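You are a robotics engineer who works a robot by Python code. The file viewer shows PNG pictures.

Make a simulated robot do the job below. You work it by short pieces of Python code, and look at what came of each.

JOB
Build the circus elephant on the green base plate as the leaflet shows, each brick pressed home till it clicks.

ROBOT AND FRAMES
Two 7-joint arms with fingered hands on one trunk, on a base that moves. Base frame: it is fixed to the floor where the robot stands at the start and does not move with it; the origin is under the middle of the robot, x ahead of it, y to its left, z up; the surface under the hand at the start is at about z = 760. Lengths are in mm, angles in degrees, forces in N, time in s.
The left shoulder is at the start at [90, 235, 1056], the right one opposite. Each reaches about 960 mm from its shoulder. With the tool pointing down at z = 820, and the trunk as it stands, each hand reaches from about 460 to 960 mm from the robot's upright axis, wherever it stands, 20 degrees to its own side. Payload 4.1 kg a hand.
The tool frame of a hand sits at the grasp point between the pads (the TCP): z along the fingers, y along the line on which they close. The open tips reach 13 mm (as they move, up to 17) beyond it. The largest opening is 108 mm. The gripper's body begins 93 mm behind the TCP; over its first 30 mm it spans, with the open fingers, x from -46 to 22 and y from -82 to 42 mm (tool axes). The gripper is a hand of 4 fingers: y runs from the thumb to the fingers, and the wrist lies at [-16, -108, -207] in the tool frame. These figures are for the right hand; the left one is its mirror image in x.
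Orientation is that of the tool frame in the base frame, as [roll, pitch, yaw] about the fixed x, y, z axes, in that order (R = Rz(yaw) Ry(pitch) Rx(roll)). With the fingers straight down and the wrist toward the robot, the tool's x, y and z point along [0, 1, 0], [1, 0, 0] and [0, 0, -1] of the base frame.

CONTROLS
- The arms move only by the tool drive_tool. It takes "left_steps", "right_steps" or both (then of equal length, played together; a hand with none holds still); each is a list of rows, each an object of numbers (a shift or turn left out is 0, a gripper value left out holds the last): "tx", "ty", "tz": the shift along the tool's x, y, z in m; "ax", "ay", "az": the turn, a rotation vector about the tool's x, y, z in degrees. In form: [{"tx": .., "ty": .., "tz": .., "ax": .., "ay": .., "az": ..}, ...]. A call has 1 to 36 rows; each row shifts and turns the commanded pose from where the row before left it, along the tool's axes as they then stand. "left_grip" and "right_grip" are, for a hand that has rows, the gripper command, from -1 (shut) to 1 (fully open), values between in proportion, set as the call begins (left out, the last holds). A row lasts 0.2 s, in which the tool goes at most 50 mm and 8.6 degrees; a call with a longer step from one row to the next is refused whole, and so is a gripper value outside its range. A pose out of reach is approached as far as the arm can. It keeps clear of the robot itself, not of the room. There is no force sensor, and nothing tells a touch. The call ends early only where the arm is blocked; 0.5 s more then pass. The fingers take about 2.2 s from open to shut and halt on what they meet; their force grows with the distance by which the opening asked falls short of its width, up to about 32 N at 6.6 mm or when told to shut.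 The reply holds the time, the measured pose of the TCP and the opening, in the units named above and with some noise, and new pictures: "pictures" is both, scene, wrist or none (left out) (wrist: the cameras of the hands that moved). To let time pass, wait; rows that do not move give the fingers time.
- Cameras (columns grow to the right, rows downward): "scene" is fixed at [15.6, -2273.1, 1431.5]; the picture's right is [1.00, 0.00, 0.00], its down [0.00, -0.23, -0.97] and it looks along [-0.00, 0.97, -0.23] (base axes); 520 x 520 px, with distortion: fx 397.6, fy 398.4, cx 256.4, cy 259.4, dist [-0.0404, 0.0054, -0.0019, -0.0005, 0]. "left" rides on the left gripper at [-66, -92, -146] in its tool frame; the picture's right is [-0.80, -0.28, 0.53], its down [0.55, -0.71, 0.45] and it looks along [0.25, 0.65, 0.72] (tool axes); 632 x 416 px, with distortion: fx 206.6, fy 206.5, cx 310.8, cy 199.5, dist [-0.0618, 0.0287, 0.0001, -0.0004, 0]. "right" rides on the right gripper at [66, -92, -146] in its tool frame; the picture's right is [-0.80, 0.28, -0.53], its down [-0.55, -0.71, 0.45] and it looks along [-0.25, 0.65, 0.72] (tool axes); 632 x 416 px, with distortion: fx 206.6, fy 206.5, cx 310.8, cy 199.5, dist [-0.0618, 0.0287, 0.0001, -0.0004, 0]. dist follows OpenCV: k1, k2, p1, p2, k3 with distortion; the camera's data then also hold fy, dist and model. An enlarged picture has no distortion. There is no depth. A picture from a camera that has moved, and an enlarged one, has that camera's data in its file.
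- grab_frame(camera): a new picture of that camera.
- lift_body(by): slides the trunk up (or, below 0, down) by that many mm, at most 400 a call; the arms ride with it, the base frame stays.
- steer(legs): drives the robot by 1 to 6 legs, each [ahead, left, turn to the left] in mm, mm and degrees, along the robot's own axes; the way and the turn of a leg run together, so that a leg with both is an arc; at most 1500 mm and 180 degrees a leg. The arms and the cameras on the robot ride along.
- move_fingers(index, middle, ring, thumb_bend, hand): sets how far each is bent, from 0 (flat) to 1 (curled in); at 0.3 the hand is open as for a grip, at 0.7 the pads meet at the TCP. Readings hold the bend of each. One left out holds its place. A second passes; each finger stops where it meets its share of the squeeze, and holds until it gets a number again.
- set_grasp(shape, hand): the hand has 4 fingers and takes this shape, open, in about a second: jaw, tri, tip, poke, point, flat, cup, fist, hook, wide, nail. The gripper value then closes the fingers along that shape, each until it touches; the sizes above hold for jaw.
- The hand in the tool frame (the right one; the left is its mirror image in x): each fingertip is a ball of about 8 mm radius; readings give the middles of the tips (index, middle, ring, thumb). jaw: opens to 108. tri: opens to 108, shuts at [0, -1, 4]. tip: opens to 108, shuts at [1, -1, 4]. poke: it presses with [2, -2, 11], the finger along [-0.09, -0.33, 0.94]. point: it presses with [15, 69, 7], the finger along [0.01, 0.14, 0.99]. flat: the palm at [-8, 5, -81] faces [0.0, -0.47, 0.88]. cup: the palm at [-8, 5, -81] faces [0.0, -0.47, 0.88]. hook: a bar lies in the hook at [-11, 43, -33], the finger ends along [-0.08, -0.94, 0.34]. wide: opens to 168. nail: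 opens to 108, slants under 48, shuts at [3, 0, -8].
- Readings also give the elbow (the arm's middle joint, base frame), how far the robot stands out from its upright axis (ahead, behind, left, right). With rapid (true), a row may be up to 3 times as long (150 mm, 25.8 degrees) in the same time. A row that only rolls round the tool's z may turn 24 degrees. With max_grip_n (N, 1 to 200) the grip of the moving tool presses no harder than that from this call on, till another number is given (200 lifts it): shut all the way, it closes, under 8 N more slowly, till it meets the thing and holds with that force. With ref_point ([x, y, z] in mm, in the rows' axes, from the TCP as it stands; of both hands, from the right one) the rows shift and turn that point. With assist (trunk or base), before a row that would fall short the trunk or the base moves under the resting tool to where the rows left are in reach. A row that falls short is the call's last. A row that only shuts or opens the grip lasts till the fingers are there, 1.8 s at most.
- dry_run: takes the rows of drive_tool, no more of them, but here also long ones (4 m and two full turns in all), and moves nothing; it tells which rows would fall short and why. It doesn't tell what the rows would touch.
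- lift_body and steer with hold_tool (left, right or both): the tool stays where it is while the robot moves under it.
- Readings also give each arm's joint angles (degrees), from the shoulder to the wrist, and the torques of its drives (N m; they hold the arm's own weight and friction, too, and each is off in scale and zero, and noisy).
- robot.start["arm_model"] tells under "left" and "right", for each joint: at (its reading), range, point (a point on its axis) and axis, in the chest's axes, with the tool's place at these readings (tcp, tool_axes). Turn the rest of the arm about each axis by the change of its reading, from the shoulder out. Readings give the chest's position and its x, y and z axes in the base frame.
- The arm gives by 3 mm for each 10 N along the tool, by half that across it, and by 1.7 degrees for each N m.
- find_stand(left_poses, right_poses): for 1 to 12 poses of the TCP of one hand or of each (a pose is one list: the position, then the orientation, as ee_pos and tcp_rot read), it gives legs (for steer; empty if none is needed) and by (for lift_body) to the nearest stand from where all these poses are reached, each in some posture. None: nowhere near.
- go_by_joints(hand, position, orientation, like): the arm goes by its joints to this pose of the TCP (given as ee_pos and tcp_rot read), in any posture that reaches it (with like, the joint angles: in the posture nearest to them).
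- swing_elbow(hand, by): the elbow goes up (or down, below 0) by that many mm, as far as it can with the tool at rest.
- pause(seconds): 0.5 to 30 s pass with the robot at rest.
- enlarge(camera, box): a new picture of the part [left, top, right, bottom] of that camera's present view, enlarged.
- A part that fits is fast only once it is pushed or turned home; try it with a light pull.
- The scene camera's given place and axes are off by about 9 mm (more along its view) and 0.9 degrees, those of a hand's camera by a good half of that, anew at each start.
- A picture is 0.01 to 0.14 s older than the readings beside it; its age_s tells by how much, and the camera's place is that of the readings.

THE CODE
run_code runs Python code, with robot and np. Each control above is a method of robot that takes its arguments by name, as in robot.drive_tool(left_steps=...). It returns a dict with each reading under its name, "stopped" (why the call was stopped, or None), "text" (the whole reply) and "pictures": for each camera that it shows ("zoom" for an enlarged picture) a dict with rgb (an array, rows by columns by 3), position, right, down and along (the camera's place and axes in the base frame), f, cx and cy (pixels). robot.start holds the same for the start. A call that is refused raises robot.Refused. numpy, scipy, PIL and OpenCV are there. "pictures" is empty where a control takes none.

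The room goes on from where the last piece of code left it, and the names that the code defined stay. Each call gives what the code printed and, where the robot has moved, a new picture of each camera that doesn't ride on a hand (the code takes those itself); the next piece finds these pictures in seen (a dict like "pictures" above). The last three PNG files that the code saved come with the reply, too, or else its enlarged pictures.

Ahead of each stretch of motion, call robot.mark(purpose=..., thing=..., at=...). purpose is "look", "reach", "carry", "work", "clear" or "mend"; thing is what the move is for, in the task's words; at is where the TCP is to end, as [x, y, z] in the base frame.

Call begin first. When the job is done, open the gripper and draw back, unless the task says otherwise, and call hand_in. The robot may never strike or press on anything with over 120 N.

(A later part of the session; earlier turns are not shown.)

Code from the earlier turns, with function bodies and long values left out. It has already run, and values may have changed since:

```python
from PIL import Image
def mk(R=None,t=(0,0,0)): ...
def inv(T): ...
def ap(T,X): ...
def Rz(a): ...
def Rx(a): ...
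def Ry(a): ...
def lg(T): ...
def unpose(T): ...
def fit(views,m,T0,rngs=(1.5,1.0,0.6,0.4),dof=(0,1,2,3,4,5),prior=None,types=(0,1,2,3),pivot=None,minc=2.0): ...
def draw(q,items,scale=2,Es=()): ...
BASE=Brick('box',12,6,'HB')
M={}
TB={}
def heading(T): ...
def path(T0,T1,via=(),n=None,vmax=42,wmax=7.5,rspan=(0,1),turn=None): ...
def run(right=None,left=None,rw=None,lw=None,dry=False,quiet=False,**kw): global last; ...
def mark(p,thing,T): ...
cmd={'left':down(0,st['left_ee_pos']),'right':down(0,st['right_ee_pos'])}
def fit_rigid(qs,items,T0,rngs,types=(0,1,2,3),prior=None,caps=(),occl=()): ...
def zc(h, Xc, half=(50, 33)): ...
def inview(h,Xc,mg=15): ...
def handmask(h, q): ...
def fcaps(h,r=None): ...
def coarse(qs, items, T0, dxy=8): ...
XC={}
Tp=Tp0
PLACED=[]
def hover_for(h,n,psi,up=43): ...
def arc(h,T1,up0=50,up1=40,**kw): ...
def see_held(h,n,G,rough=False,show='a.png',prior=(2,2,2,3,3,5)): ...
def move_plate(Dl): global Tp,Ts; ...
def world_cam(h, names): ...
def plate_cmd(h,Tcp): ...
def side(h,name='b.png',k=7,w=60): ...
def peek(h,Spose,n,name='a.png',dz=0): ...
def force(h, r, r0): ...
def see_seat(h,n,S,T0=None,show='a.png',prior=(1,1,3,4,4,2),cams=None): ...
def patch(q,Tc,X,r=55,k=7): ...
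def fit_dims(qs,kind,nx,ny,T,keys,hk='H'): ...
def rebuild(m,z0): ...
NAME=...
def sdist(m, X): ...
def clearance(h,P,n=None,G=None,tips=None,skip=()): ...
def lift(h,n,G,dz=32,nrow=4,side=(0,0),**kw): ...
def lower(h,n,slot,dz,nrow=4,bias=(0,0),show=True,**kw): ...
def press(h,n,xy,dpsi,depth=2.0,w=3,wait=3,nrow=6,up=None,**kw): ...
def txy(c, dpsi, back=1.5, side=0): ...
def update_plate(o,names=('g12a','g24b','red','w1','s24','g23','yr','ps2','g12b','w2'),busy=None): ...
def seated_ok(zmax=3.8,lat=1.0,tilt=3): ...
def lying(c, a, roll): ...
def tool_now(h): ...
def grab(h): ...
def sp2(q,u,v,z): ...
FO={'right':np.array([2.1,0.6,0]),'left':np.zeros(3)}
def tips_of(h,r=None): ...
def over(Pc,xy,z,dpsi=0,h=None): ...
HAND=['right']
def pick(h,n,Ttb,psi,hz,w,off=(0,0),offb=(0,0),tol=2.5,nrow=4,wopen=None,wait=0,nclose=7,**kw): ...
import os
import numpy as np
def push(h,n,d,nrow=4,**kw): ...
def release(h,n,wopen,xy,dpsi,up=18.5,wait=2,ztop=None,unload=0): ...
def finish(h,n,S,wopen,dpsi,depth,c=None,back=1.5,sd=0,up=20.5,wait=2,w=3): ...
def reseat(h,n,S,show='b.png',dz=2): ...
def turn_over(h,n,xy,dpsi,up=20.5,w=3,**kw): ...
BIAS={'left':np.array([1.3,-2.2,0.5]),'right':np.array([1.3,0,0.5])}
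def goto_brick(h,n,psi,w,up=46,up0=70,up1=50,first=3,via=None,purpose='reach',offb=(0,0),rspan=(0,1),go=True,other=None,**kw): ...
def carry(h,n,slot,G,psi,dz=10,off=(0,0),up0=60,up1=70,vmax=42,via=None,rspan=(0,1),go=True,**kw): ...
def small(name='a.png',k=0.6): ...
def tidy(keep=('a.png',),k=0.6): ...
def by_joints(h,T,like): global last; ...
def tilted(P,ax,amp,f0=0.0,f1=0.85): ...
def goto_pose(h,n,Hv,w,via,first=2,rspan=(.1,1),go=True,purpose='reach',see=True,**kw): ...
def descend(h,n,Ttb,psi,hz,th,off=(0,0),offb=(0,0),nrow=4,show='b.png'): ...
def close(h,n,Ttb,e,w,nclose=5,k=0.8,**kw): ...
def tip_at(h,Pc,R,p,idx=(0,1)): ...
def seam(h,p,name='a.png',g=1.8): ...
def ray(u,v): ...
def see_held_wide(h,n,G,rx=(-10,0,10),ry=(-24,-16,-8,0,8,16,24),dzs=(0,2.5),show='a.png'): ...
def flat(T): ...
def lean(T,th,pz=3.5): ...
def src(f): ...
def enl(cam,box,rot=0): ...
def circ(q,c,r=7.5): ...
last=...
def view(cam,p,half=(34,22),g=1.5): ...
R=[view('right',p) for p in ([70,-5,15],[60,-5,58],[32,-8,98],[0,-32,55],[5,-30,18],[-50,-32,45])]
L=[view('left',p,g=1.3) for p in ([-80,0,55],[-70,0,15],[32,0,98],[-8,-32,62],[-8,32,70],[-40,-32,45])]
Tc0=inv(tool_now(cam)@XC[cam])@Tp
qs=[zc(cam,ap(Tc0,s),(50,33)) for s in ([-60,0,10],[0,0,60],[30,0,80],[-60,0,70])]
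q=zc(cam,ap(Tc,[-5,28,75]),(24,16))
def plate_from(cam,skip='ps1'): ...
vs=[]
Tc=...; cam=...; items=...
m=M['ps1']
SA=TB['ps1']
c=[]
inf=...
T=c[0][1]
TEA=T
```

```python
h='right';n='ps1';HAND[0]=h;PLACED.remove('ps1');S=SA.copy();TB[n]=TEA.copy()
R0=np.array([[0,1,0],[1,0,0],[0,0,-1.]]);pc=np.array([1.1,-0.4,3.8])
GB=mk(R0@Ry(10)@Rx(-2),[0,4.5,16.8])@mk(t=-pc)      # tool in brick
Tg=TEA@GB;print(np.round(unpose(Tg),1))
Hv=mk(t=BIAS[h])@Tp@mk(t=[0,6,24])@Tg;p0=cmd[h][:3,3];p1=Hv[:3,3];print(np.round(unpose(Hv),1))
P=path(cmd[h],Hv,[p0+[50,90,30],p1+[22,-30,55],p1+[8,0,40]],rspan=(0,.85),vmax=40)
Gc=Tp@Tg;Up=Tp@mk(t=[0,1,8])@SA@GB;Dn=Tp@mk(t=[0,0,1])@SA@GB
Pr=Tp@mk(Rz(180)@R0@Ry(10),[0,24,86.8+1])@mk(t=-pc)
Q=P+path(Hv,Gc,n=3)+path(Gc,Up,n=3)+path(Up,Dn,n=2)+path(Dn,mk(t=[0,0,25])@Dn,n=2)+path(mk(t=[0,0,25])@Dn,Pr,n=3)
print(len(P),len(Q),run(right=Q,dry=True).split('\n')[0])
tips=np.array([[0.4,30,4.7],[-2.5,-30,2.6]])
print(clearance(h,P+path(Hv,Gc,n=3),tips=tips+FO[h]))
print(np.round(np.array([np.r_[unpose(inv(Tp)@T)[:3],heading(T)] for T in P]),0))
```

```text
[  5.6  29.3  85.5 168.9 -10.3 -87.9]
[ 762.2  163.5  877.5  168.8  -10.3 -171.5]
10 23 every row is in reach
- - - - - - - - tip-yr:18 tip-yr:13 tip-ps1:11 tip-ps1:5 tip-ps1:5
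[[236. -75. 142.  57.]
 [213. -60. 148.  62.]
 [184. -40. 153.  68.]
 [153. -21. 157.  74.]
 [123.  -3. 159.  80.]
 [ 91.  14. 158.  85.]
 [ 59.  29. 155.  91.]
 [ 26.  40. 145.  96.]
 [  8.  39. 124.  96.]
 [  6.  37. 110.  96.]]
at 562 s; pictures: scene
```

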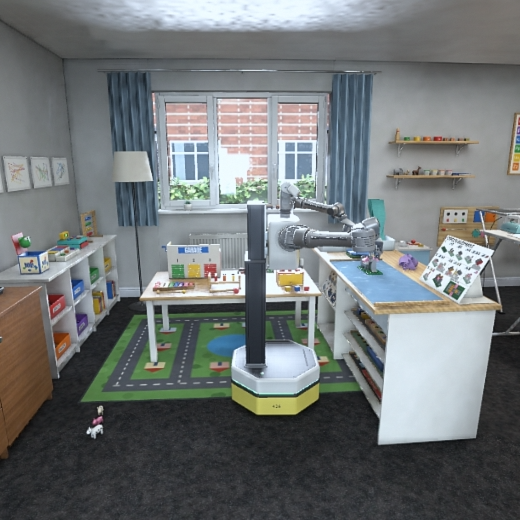

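```python
mark('mend',NAME[n],Hv)
last=robot.set_grasp(shape='tip',hand='right')
run(right=P,rw=42,max_grip_n=30);print(last['right_fingertips'])
def see_ear(T0,show='a.png',prior=(3,3,3,6,6,4),wide=False):
    vs=[];m=M['ps1'];Ts={}
    for cam in ('right','left'):
        Tc,items=plate_from(cam);Ts[cam]=Tc
        X=np.eye(4) if cam=='right' else Tc@inv(Ts['right']);cp=[(ap(X,A),ap(X,B),r) for A,B,r in fcaps('right')]
        vs.append(dict(q=handmask(cam,zc(cam,ap(Tc@T0,[0,2,12]),(36,24) if cam=='right' else (24,16))),Tc=Tc,caps=cp,others=[(mm,Tc@T_) for mm,T_ in items[1:]]))
    c=[]
    for dz in ((-2,0,2) if wide else (0,)):
        for ry in ((-6,0,6) if wide else (0,)):
            T,inf=fit(vs,m,mk(t=T0[:3,3]+[0,0,dz])@mk(Ry(ry))@mk(T0[:3,:3]),(2.5,1.5,1,.6,.4),prior=prior);c.append((inf['n'],T,inf))
    c.sort(key=lambda x:-x[0]);_,T,inf=c[0]
    print('ear err',unpose(mk(t=-SA[:3,3])@T@mk(SA[:3,:3].T)),inf['n'],round(inf['frac'],2),inf['sd'])
    Tt=inv(Ts['right'])@inv(XC['right']);print('tool in plate',np.round(unpose(Tt),1),'tips in plate',ap(Tt,tips_of('right'))[[0,3]].round(1).tolist(),'in ear',ap(inv(T)@Tt,tips_of('right'))[[0,3]].round(1).tolist())
    if show: Image.fromarray(np.hstack([draw(v['q'],[(m,v['Tc']@T,(0,255,255))],1.5) for v in vs])).save(show)
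    return T,Tt
TEA,Tt=see_ear(TEA)
```

```text
t=565.1 right at [761.5 161.7 876.8] psi 96.2 off(base) [-0.69 -1.82 -0.72] rot(tool) [-0.27  0.04  0.19] w 43.5
[[0.6, 29.5, 3.6], [-8.8, -3.9, -51.1], [-26.6, -6.3, -60.0], [-2.0, -28.6, 2.9]]
right 1284 0.93
left 2109 0.92
ear err [ 2.65 -0.12  1.98 -0.53  8.75  0.05] 256 0.84 [0.05 0.04 0.05 0.18 0.21 0.21]
tool in plate [  8.1  37.2 108.6 168.6 -10.5 -88.2] tips in plate [[-22.0, 34.0, 111.4], [35.1, 36.4, 100.4]] in ear [[31.3, -1.8, 41.8], [-26.7, -4.2, 39.6]]
at 565 s; pictures: scene, a.png
```

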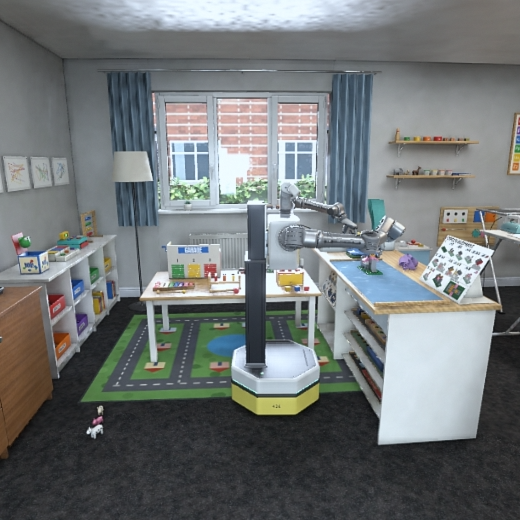

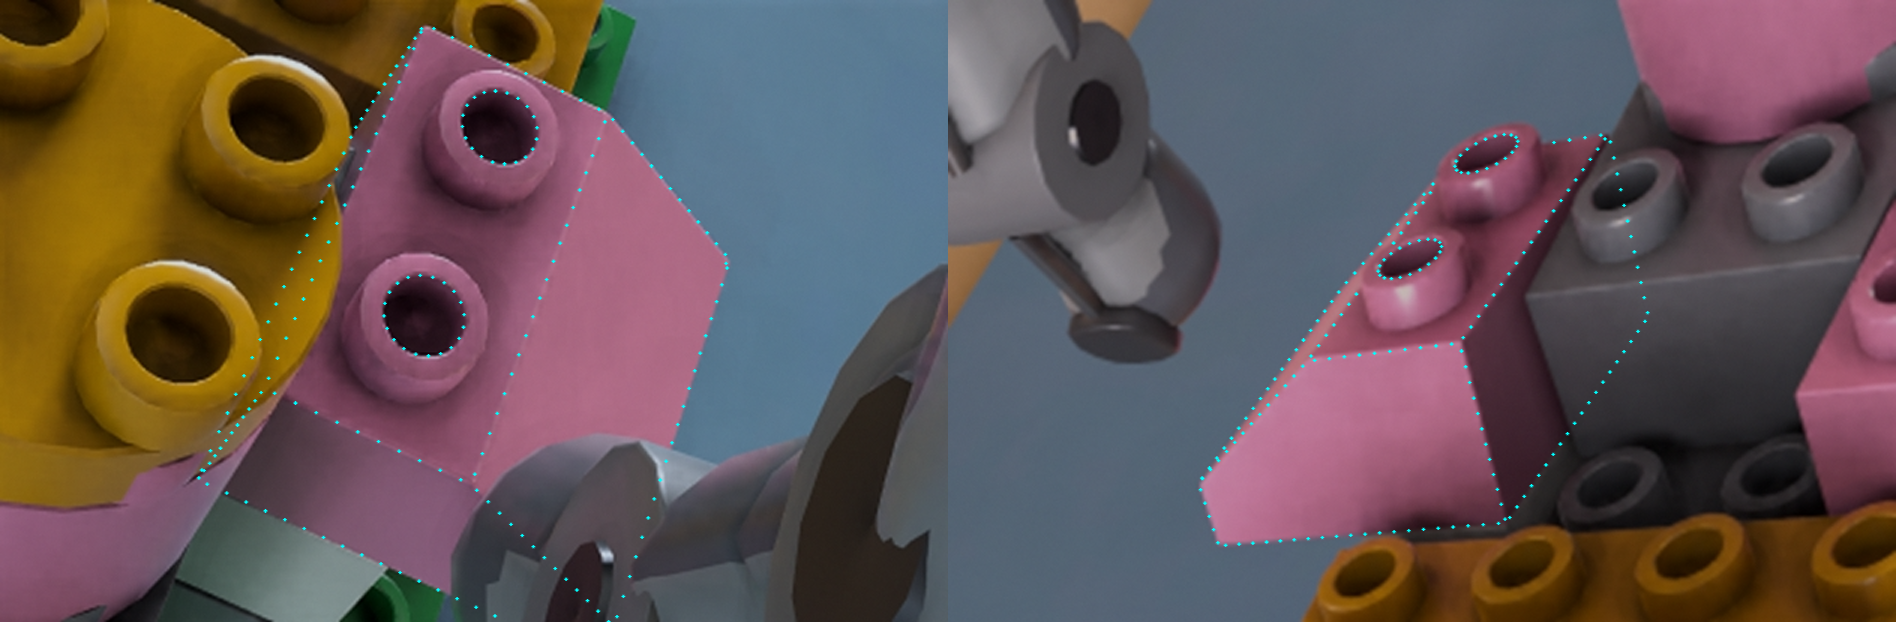

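```python
GB=mk(R0@Ry(10)@Rx(-2),[0,5.2,16.8])@mk(t=-pc)
Pc=cmd[h]@inv(Tt);Gc=Pc@TEA@GB;p1=Gc[:3,3]
P=path(cmd[h],Gc,[p1+Pc[:3,:3]@np.array([1.5,4,10])],n=4);t=run(right=P,dry=True).split('\n')[0];print(t,clearance(h,P,tips=tips_of(h)))
if t.startswith('every'):
    mark('mend',NAME[n],Gc);run(right=P);TEA,Tt=see_ear(TEA)
    print('off wanted',lg(inv(Tt)@TEA@GB))
```

```text
every row is in reach tip-pr:11 tip-ps1:6 tip-ps1:2 tip-ps1:2
t=566.4 right at [751.8 163.7 853.5] psi 96.1 off(base) [-1.66 -1.4  -0.99] rot(tool) [-0.24  0.27  0.26] w 43.5
right 911 0.87
left 2059 0.9
ear err [ 2.76 -0.15  2.01 -0.56  8.62  0.16] 178 0.87 [0.06 0.05 0.06 0.27 0.23 0.23]
tool in plate [  6.   28.4  85.  169.1 -10.6 -88.3] tips in plate [[-24.2, 25.3, 87.5], [33.0, 27.6, 77.0]] in ear [[30.0, 6.7, 17.8], [-28.1, 4.5, 15.9]]
off wanted [-0.06  0.52 -0.6   0.11 -0.1  -0.1 ]
at 566 s; pictures: scene, a.png
```

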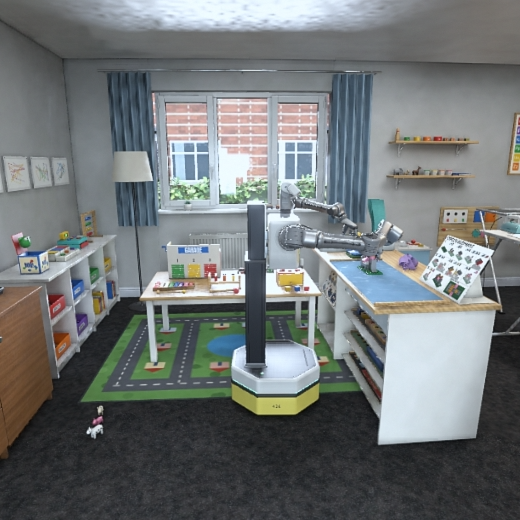

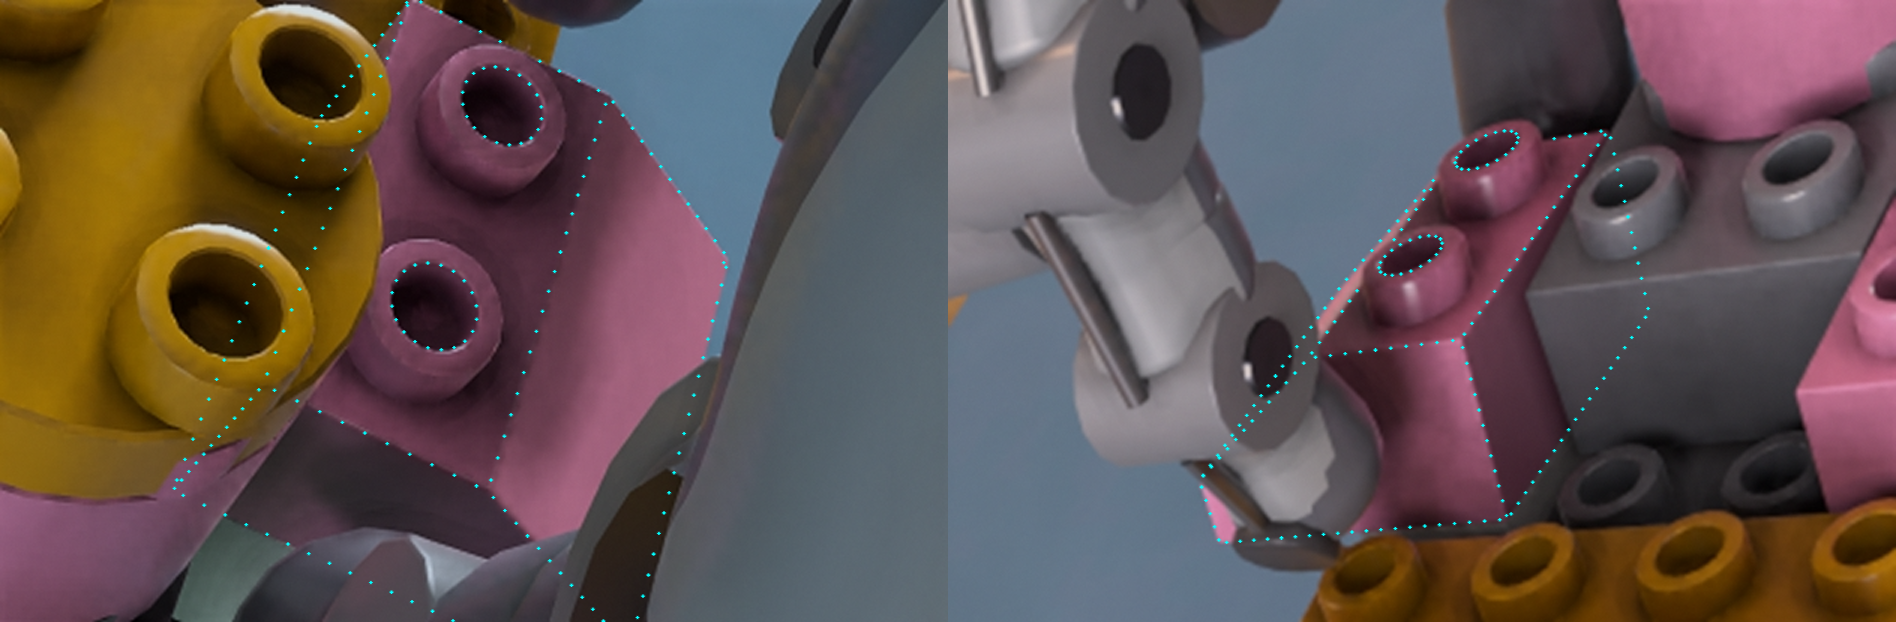

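```python
A=cmd[h]@mk(t=[0,0.2,-0.5]);run(right=[A]*5,rw=23,max_grip_n=9);print(last['right_fingertips'])
TEA,Tt=see_ear(TEA,wide=True)
```

```text
t=568.7 right at [751.8 163.9 853.4] psi 96.2 off(base) [-1.74 -1.31 -1.61] rot(tool) [-0.22  0.19  0.14] w 28.9
[[-0.3, 20.4, 4.0], [-9.7, -3.0, -63.0], [-27.1, -4.7, -70.9], [-1.0, -23.0, 3.2]]
right 929 0.89
left 2100 0.92
ear err [ 2.88 -0.07  2.07 -0.53  8.81  0.03] 161 0.96 [0.07 0.05 0.06 0.3  0.3  0.26]
tool in plate [  5.8  28.4  85.  169.1 -10.5 -88.3] tips in plate [[-15.6, 26.0, 85.3], [27.2, 26.6, 77.9]] in ear [[21.3, 6.1, 16.8], [-22.1, 5.5, 16.0]]
at 569 s; pictures: scene, a.png
```

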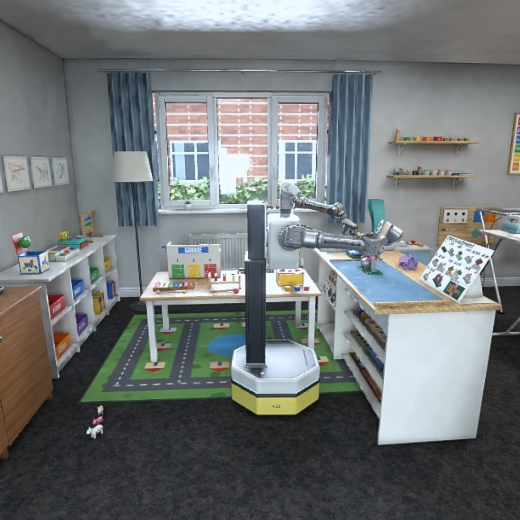

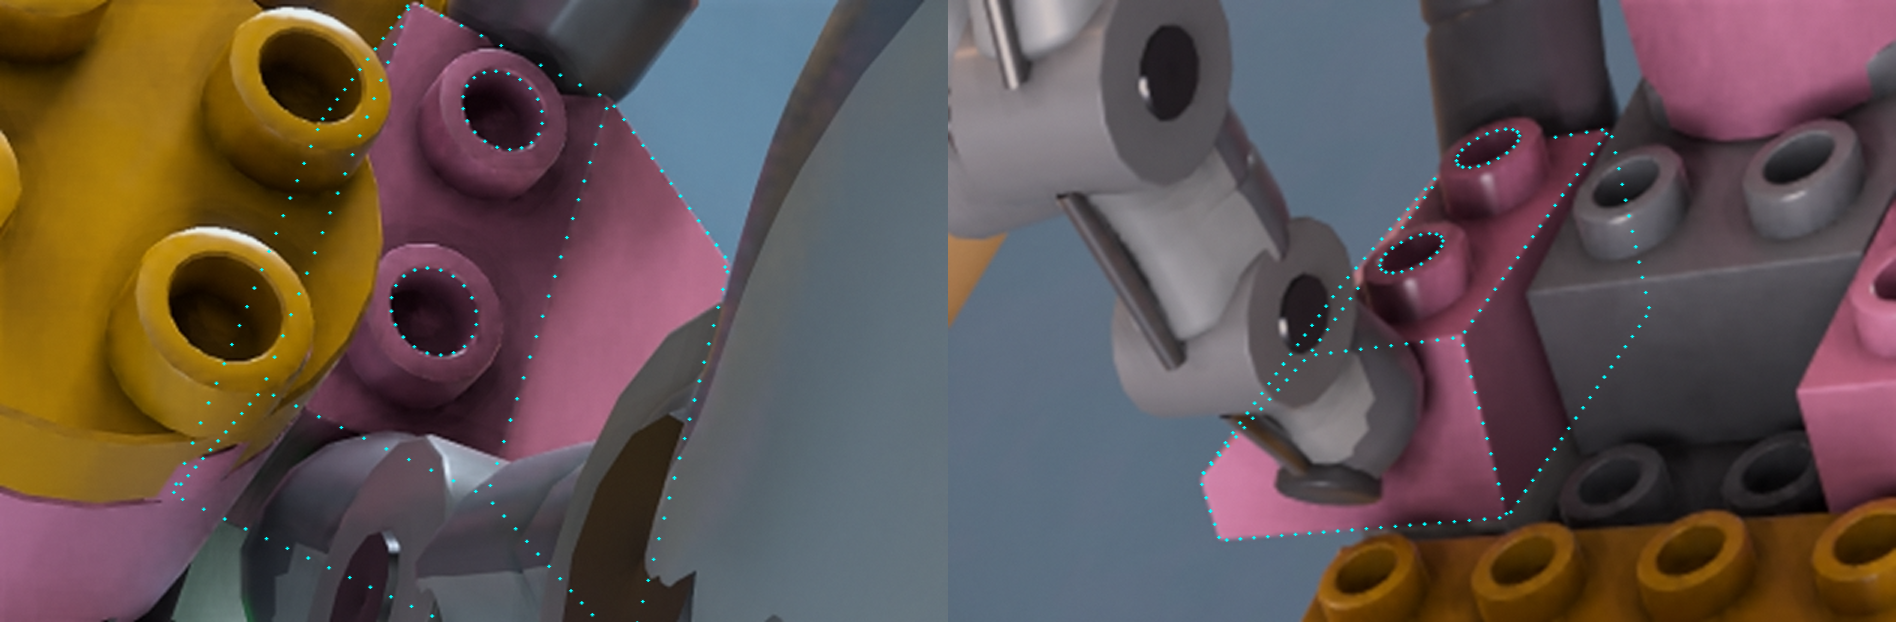

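```python
Gt=inv(TEA)@Tt;Pc=cmd[h]@inv(Tt);U=mk(t=[0,0,4.5])@cmd[h]
A=Pc@mk(t=[0,1.0,8.0])@SA@Gt
P=path(cmd[h],U,n=2)+path(U,A,n=4);t=run(right=P,dry=True).split('\n')[0];print(t)
if t.startswith('every'):
    mark('mend',NAME[n],A);run(right=P);print(last['right_fingertips'])
    TEA,Tt=see_ear(mk(t=[0,1,8])@SA,wide=True)
```

```text
every row is in reach
t=570.4 right at [753.6 169.4 860.7] psi 96.0 off(base) [-0.1  -1.79 -0.4 ] rot(tool) [ 0.09 -0.1   0.32] w 28.6
[[-0.3, 20.4, 4.0], [-9.7, -3.0, -63.0], [-28.5, -4.6, -70.9], [-1.0, -23.0, 3.2]]
right 1103 0.91
left 2105 0.92
ear err [-0.3  -0.13  7.68  1.63 -0.09 -0.07] 180 0.91 [0.07 0.04 0.07 0.24 0.29 0.24]
tool in plate [ -0.6  27.5  90.6 178.3 -10.7 -90. ] tips in plate [[-21.7, 25.2, 87.6], [21.7, 25.7, 87.0]] in ear [[21.4, 6.3, 16.7], [-22.0, 5.7, 16.0]]
at 570 s; pictures: scene, a.png
```

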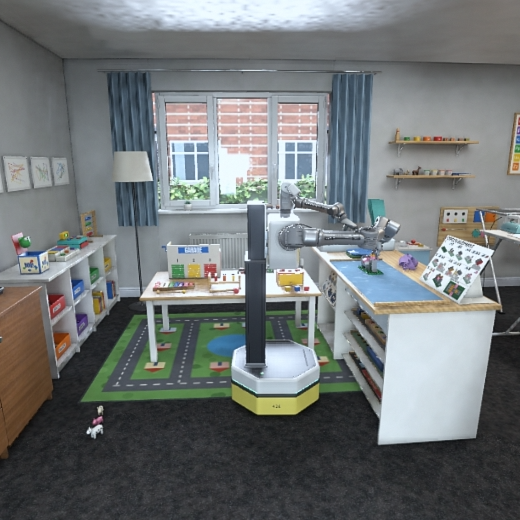

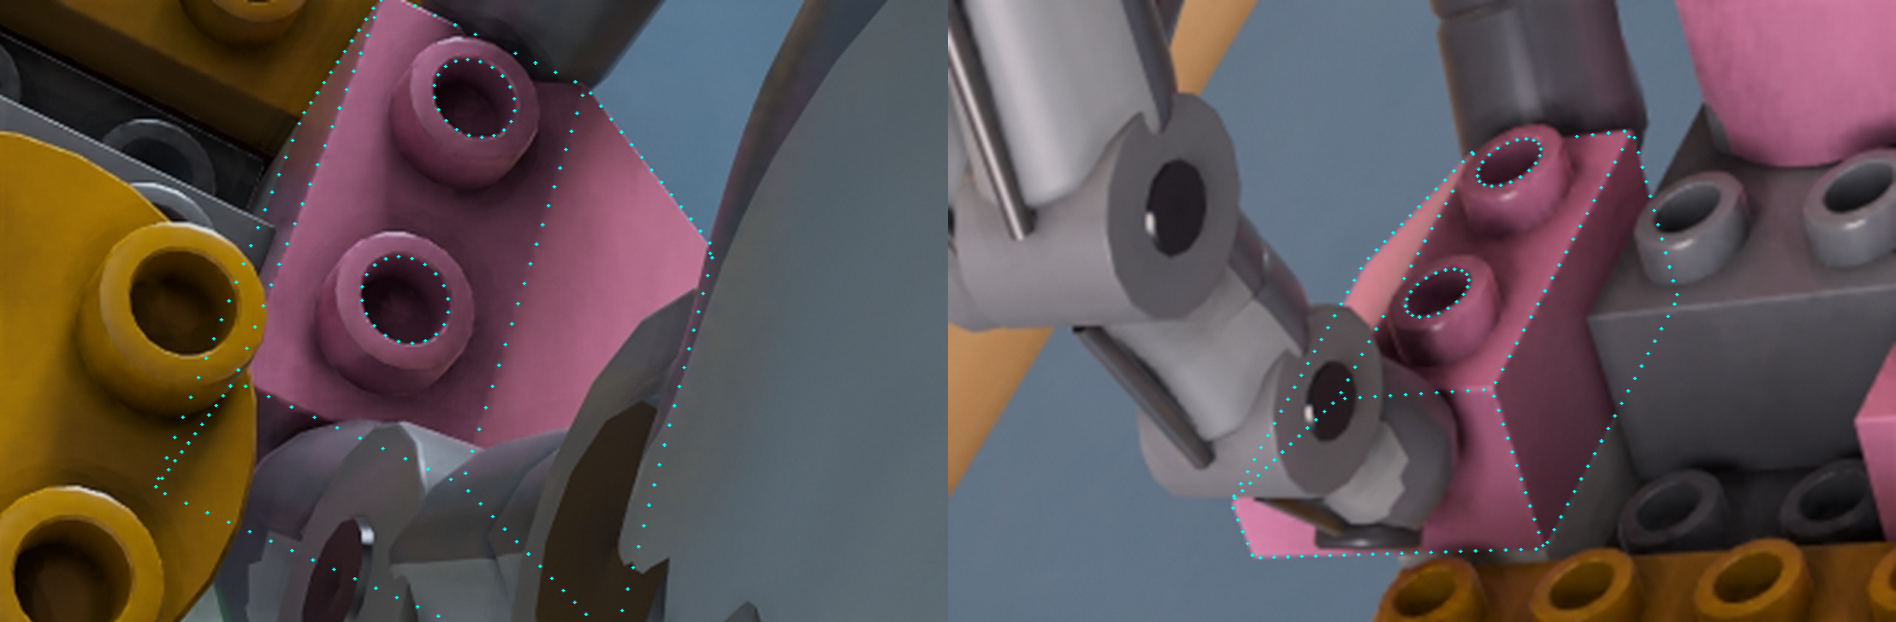

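```python
Gt=inv(TEA)@Tt;Pc=cmd[h]@inv(Tt);A=Pc@mk(t=[0,-0.1,0.8])@SA@Gt;p0=cmd[h][:3,3];p1=A[:3,3]
mark('mend',NAME[n],A);r0=last
run(right=path(cmd[h],A,[np.r_[p1[:2],p0[2]*.7+p1[2]*.3]]*2,n=4,rspan=(0,.6)));print(last['right_fingertips'],force(h,last,r0))
TEA,Tt=see_ear(mk(t=[0,0,3])@SA,wide=True)
```

```text
t=571.8 right at [755.4 169.1 853.4] psi 96.0 off(base) [ 0.97 -1.85 -0.94] rot(tool) [-0.12 -0.33  0.3 ] w 28.5
[[-0.3, 20.4, 4.0], [-9.7, -3.0, -63.0], [-28.5, -4.6, -70.9], [-1.0, -23.0, 3.2]] [-1.44  0.72 -2.84]
right 1080 0.9
left 2084 0.9
ear err [-0.04 -0.33  3.44  0.55 -0.28 -0.14] 155 0.87 [0.07 0.05 0.08 0.27 0.29 0.27]
tool in plate [ -0.3  27.5  86.3 178.  -11.2 -89.8] tips in plate [[-21.4, 25.0, 83.5], [22.0, 25.8, 82.7]] in ear [[21.3, 6.5, 16.8], [-22.1, 5.7, 15.8]]
at 572 s; pictures: scene, a.png
```

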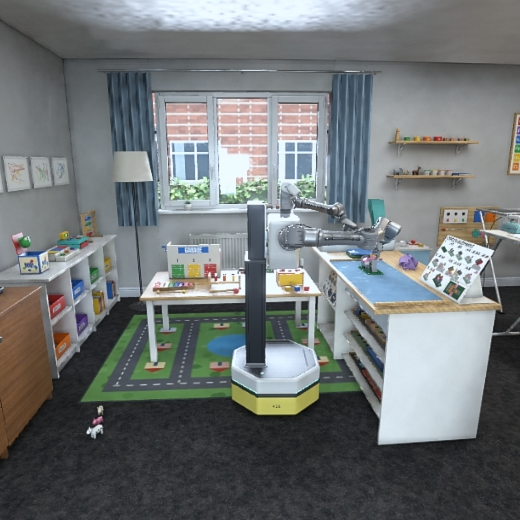

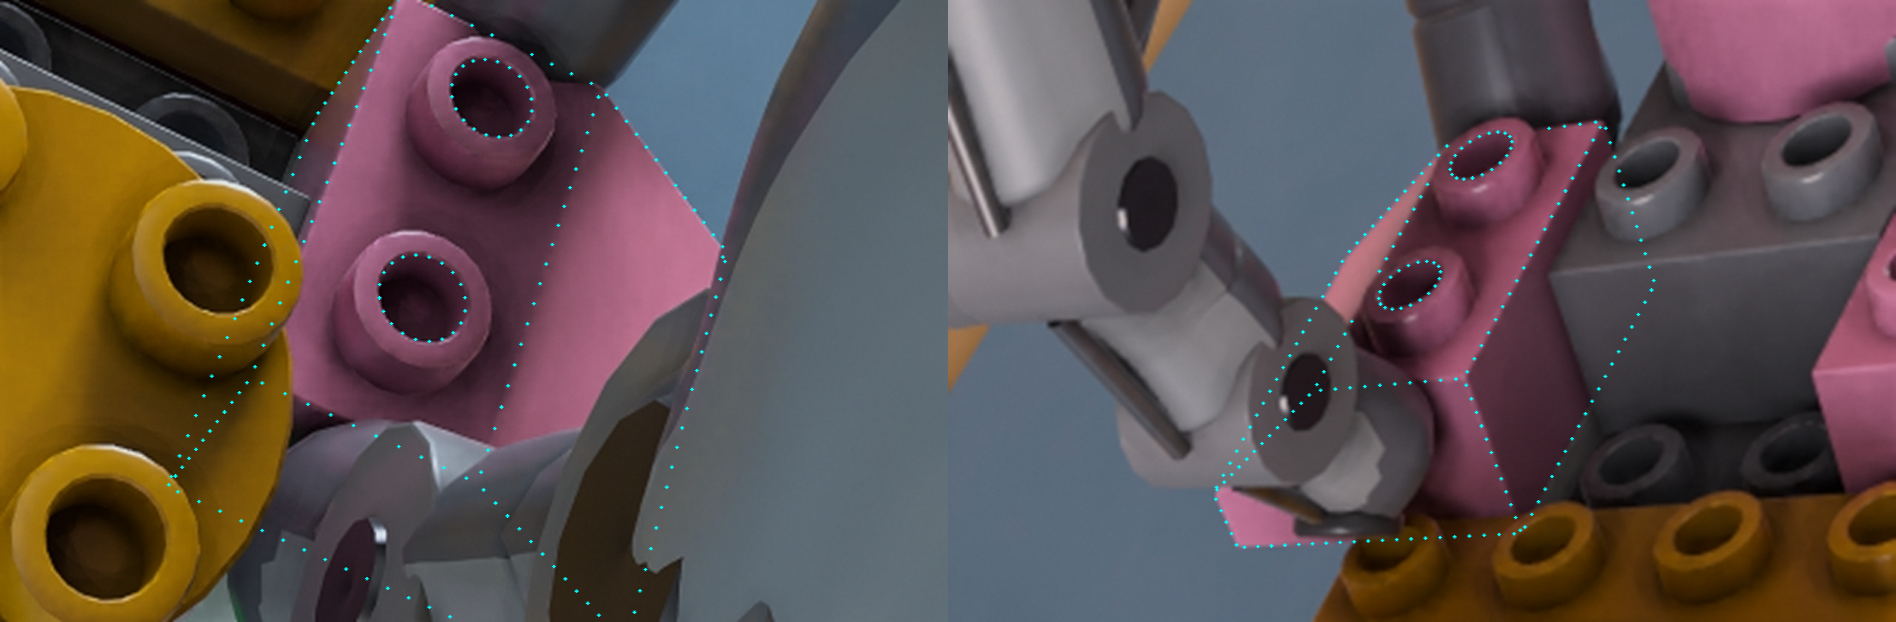

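```python
A=mk(t=[0,0,-3.2])@cmd[h];mark('mend',NAME[n],A);r0=last
run(right=path(cmd[h],A,n=3));print(last['right_fingertips'],force(h,last,r0))
TEA,Tt=see_ear(TEA);tidy(('a.png',),0.7)
```

```text
t=572.9 right at [755.  169.6 854.1] psi 96.0 off(base) [ 0.57 -1.35  2.96] rot(tool) [-0.22 -0.33  0.3 ] w 28.6
[[0.2, 19.5, 3.2], [-9.7, -3.0, -63.0], [-28.5, -4.6, -70.9], [-1.0, -23.0, 3.2]] [ 0.1   0.07 -3.34]
right 1054 0.89
left 2086 0.9
ear err [-0.04 -0.3   2.91  0.61 -0.29 -0.08] 152 0.88 [0.07 0.05 0.08 0.26 0.29 0.27]
tool in plate [ -0.4  27.6  85.4 178.  -11.1 -89.7] tips in plate [[-20.6, 24.7, 83.4], [21.9, 25.8, 81.7]] in ear [[20.4, 6.8, 17.3], [-22.0, 5.7, 15.3]]
at 573 s; pictures: scene, a.png
```

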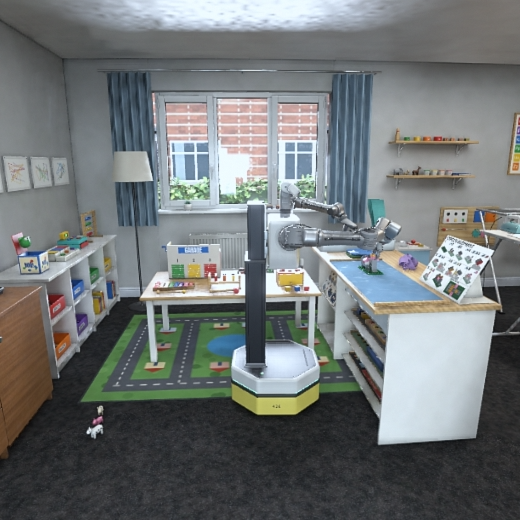

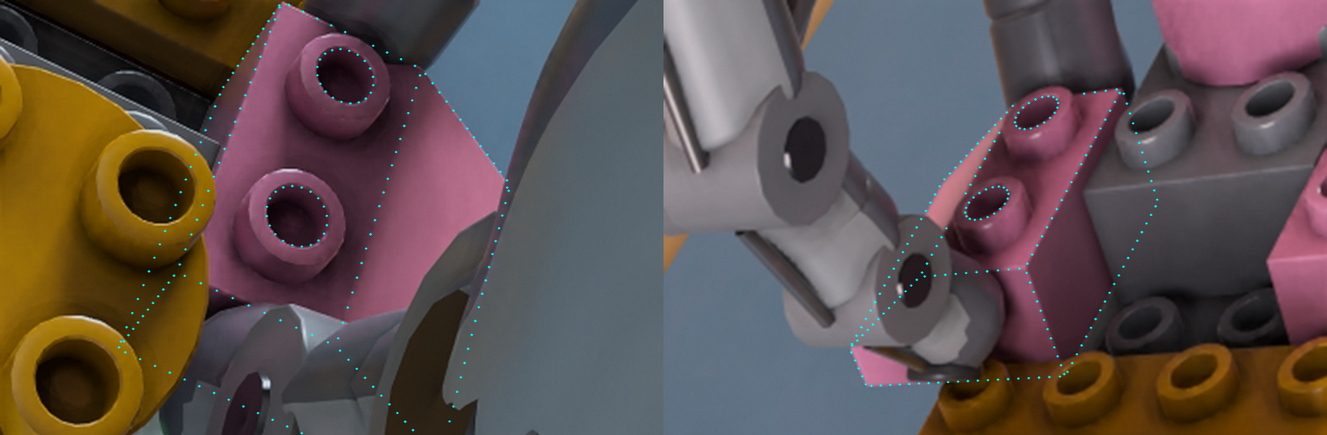

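```python
B=mk(t=[0,0,3.2])@cmd[h];Pc=mk(t=[0,0,3.2])@cmd[h]@inv(Tt)
pcc=np.array([2.3,-0.4,4.2]);RP=Rz(180)@R0@Ry(8)@Rx(-0.5)
A=Pc@mk(RP,[0,25.6,86.8+9.3+8.5])@mk(t=-pcc);print(np.round(unpose(inv(Pc)@A),1))
p0=B[:3,3];P=[B]+path(B,A,[np.r_[p0[:2],A[2,3]]+Pc[:3,:3]@np.array([0,1.5,0])]*2,n=4,rspan=(.4,1))
t=run(right=P,dry=True).split('\n')[0];print(t)
if t.startswith('every'):
    mark('mend',NAME[n]+': press home',A)
    run(right=path(cmd[h],B,n=2),quiet=True);run(right=P,rw=37,max_grip_n=30)
    TEA,Tt=see_ear(TEA,wide=True);tidy(('a.png',),0.7)
```

```text
[ -0.4  28.5 108.4 179.5  -8.  -90. ]
every row is in reach
t=575.9 right at [756.4 170.  877.6] psi 96.1 off(base) [ 0.98 -1.12  0.2 ] rot(tool) [0.05 0.1  0.36] w 39.2
right 1324 0.91
left 2129 0.92
ear err [ 0.01 -0.33  2.89  0.53 -0.35 -0.17] 204 0.88 [0.06 0.05 0.06 0.23 0.26 0.24]
tool in plate [ -1.6  27.7 108.6 179.8  -8.5 -90. ] tips in plate [[-27.8, 25.3, 104.5], [24.9, 26.4, 106.1]] in ear [[27.6, 6.1, 38.4], [-25.1, 4.8, 39.7]]
at 576 s; pictures: scene, a.png
```

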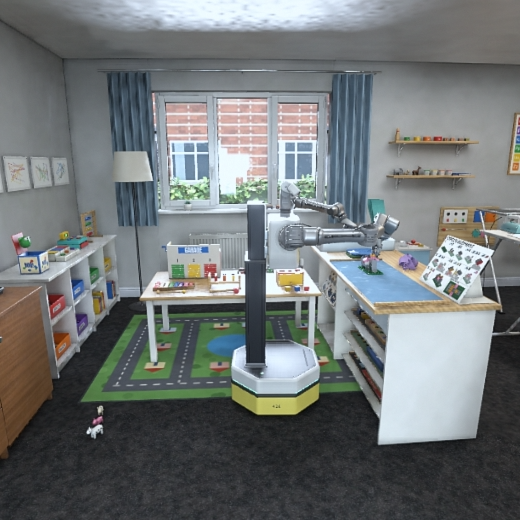

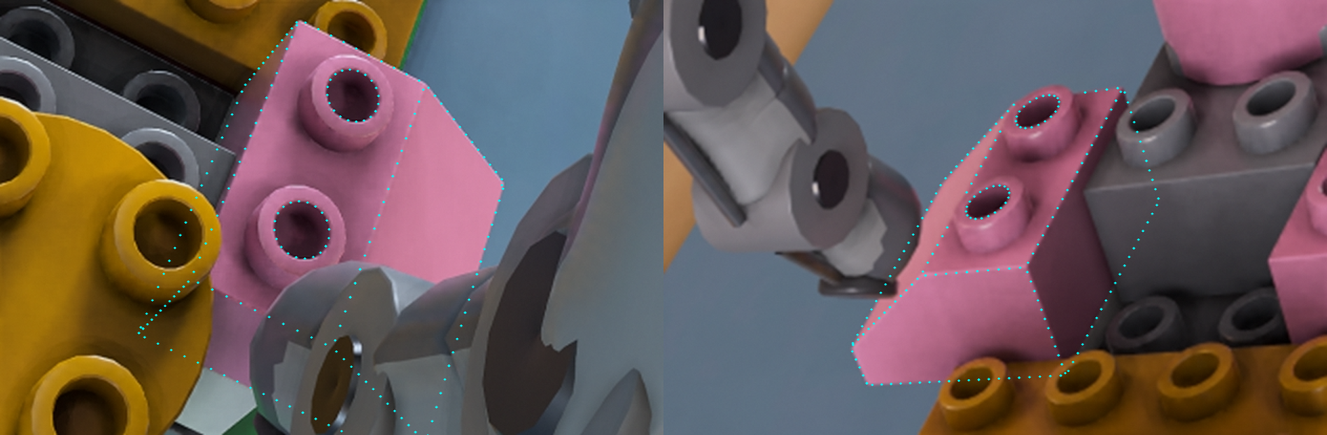

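```python
Pc=cmd[h]@inv(Tt);A=Pc@mk(RP,[0,25.2,86.8+2.9+9.3+1.5])@mk(t=-pcc)
mark('mend',NAME[n]+': press home',A)
run(right=[cmd[h]]*2+path(cmd[h],A,n=3),rw=1,max_grip_n=12);print(last['right_fingertips'])
TEA,Tt=see_ear(TEA)
```

```text
t=579.3 right at [754.3 168.9 871.2] psi 96.1 off(base) [-1.58 -1.04 -1.9 ] rot(tool) [-0.05 -0.01  0.29] w 0.0
[[2.9, 2.0, 4.1], [-9.4, -4.2, -56.5], [-27.7, -7.4, -64.2], [1.6, -9.7, 4.9]]
right 1240 0.91
left 2145 0.92
ear err [-0.06 -0.4   2.79  0.34  0.38  0.2 ] 121 0.92 [0.11 0.12 0.12 0.25 0.41 0.32]
tool in plate [ -0.2  28.1 103.8 179.5  -7.9 -90. ] tips in plate [[-2.8, 22.5, 100.5], [8.9, 23.7, 99.4]] in ear [[3.0, 8.8, 34.3], [-8.7, 7.7, 33.3]]
at 579 s; pictures: scene, a.png
```

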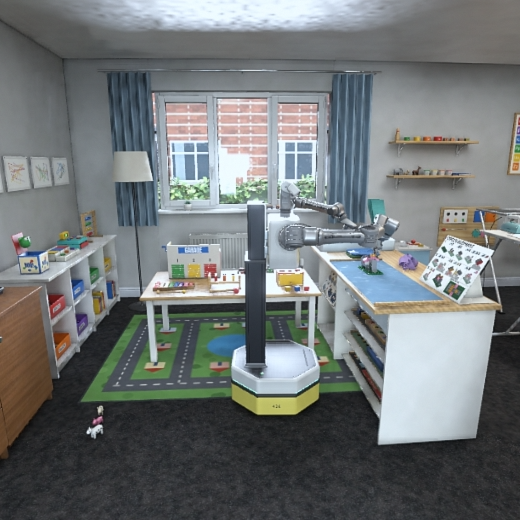

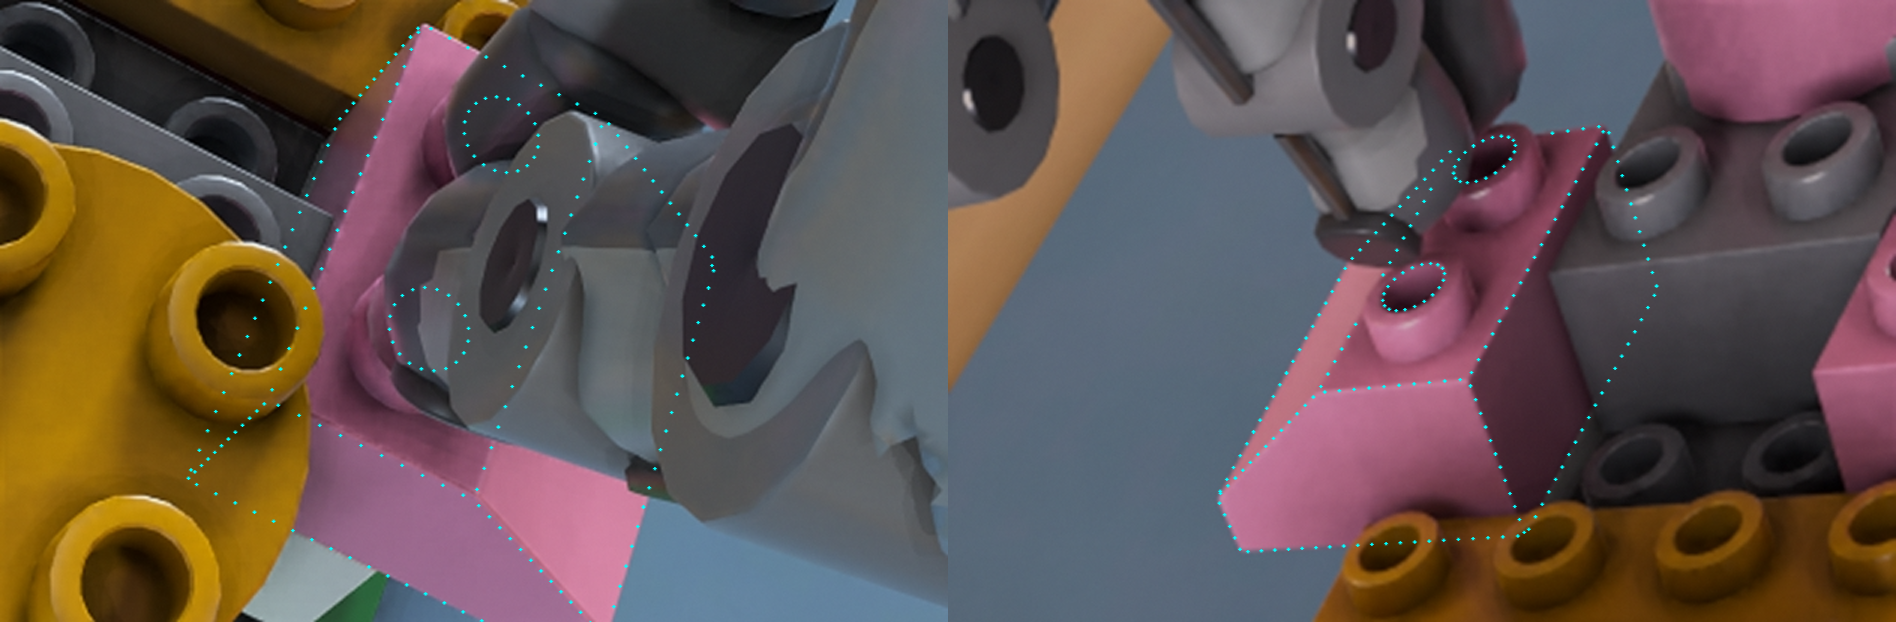

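```python
Pc=cmd[h]@inv(Tt);d=Pc[:3,:3]@np.array([-2.4,0.7,0]);B=mk(t=d)@cmd[h];A=mk(t=[0,0,-15.5])@B
mark('mend',NAME[n]+': press home',A);r0=last
run(right=[B]+path(B,A,n=6));print(last['right_fingertips'],'F',force(h,last,r0))
TEA,Tt=see_ear(SA,wide=True)
```

```text
t=581.3 right at [756.5 170.7 866.7] psi 96.0 off(base) [ 0.19 -1.7   9.1 ] rot(tool) [ 0.13 -0.21  0.39] w 0.0
[[5.3, 2.8, 5.4], [-9.5, -3.4, -63.1], [-26.7, -5.2, -70.6], [1.2, -5.9, 2.9]] F [ -0.12   2.8  -20.69]
right 1178 0.9
left 2139 0.91
ear err [-0.02 -0.16 -0.27 -0.78  0.43  0.15] 94 0.86 [0.08 0.1  0.11 0.29 0.36 0.29]
tool in plate [ -1.9  29.1  98.6 179.6  -7.6 -90.1] tips in plate [[-5.4, 21.0, 94.3], [3.3, 25.4, 96.1]] in ear [[5.6, 11.2, 30.9], [-3.1, 6.9, 32.9]]
at 581 s; pictures: scene, a.png
```

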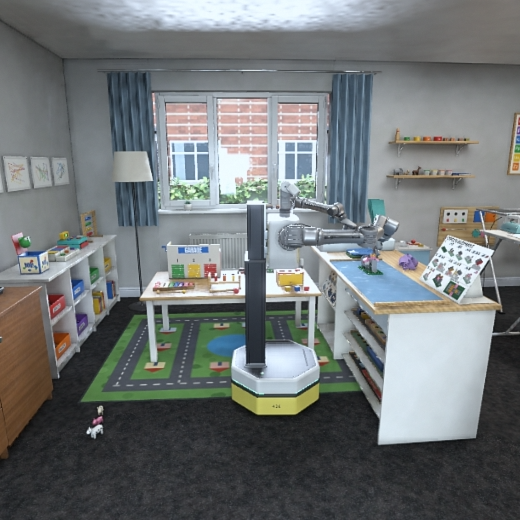

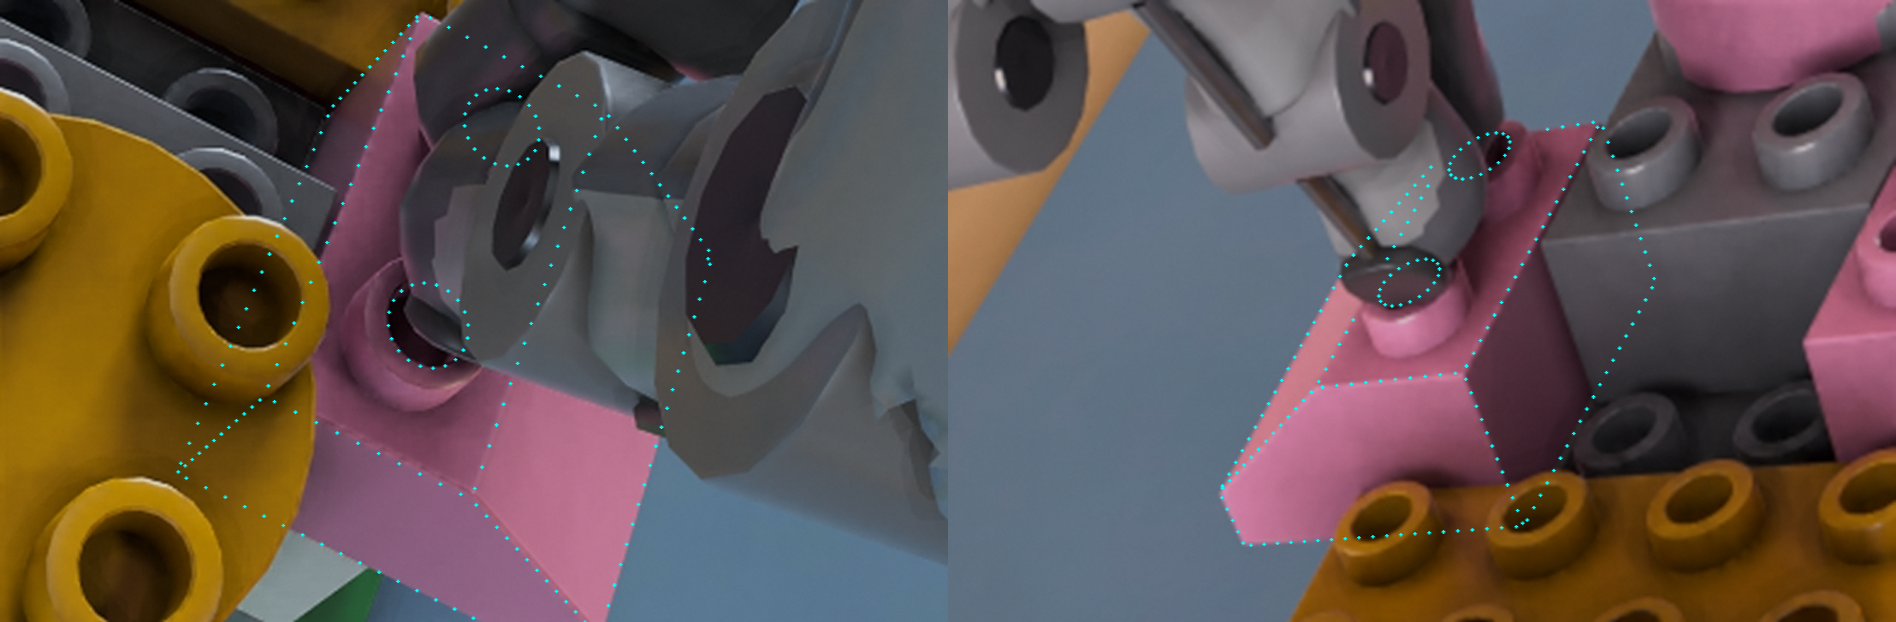

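```python
zs=[3,6,9,11.5,14,17,21,25];A=mk(t=[0,0,zs[-1]])@cmd[h];mark('clear',NAME[n],A)
run(right=[mk(t=[0,0,z])@cmd[h] for z in zs]);print(last['right_fingertips'])
TEA,Tt=see_ear(SA,wide=True)
```

```text
t=583.4 right at [756.  171.8 880.5] psi 96.0 off(base) [-0.31 -0.6  -2.1 ] rot(tool) [ 0.03 -0.01  0.39] w 0.0
[[1.3, 2.8, 4.1], [-9.1, -3.4, -55.9], [-27.1, -6.2, -65.2], [1.9, -10.0, 3.6]]
right 1359 0.91
left 2117 0.91
ear err [ 0.05 -0.07 -0.22 -0.43 -0.36 -0.25] 189 0.85 [0.06 0.06 0.07 0.23 0.25 0.27]
tool in plate [ -2.3  28.8 113.8 179.5  -7.9 -90. ] tips in plate [[-5.7, 24.8, 110.2], [7.1, 24.3, 110.7]] in ear [[5.4, 7.5, 47.0], [-7.4, 8.0, 47.4]]
at 583 s; pictures: scene, a.png
```

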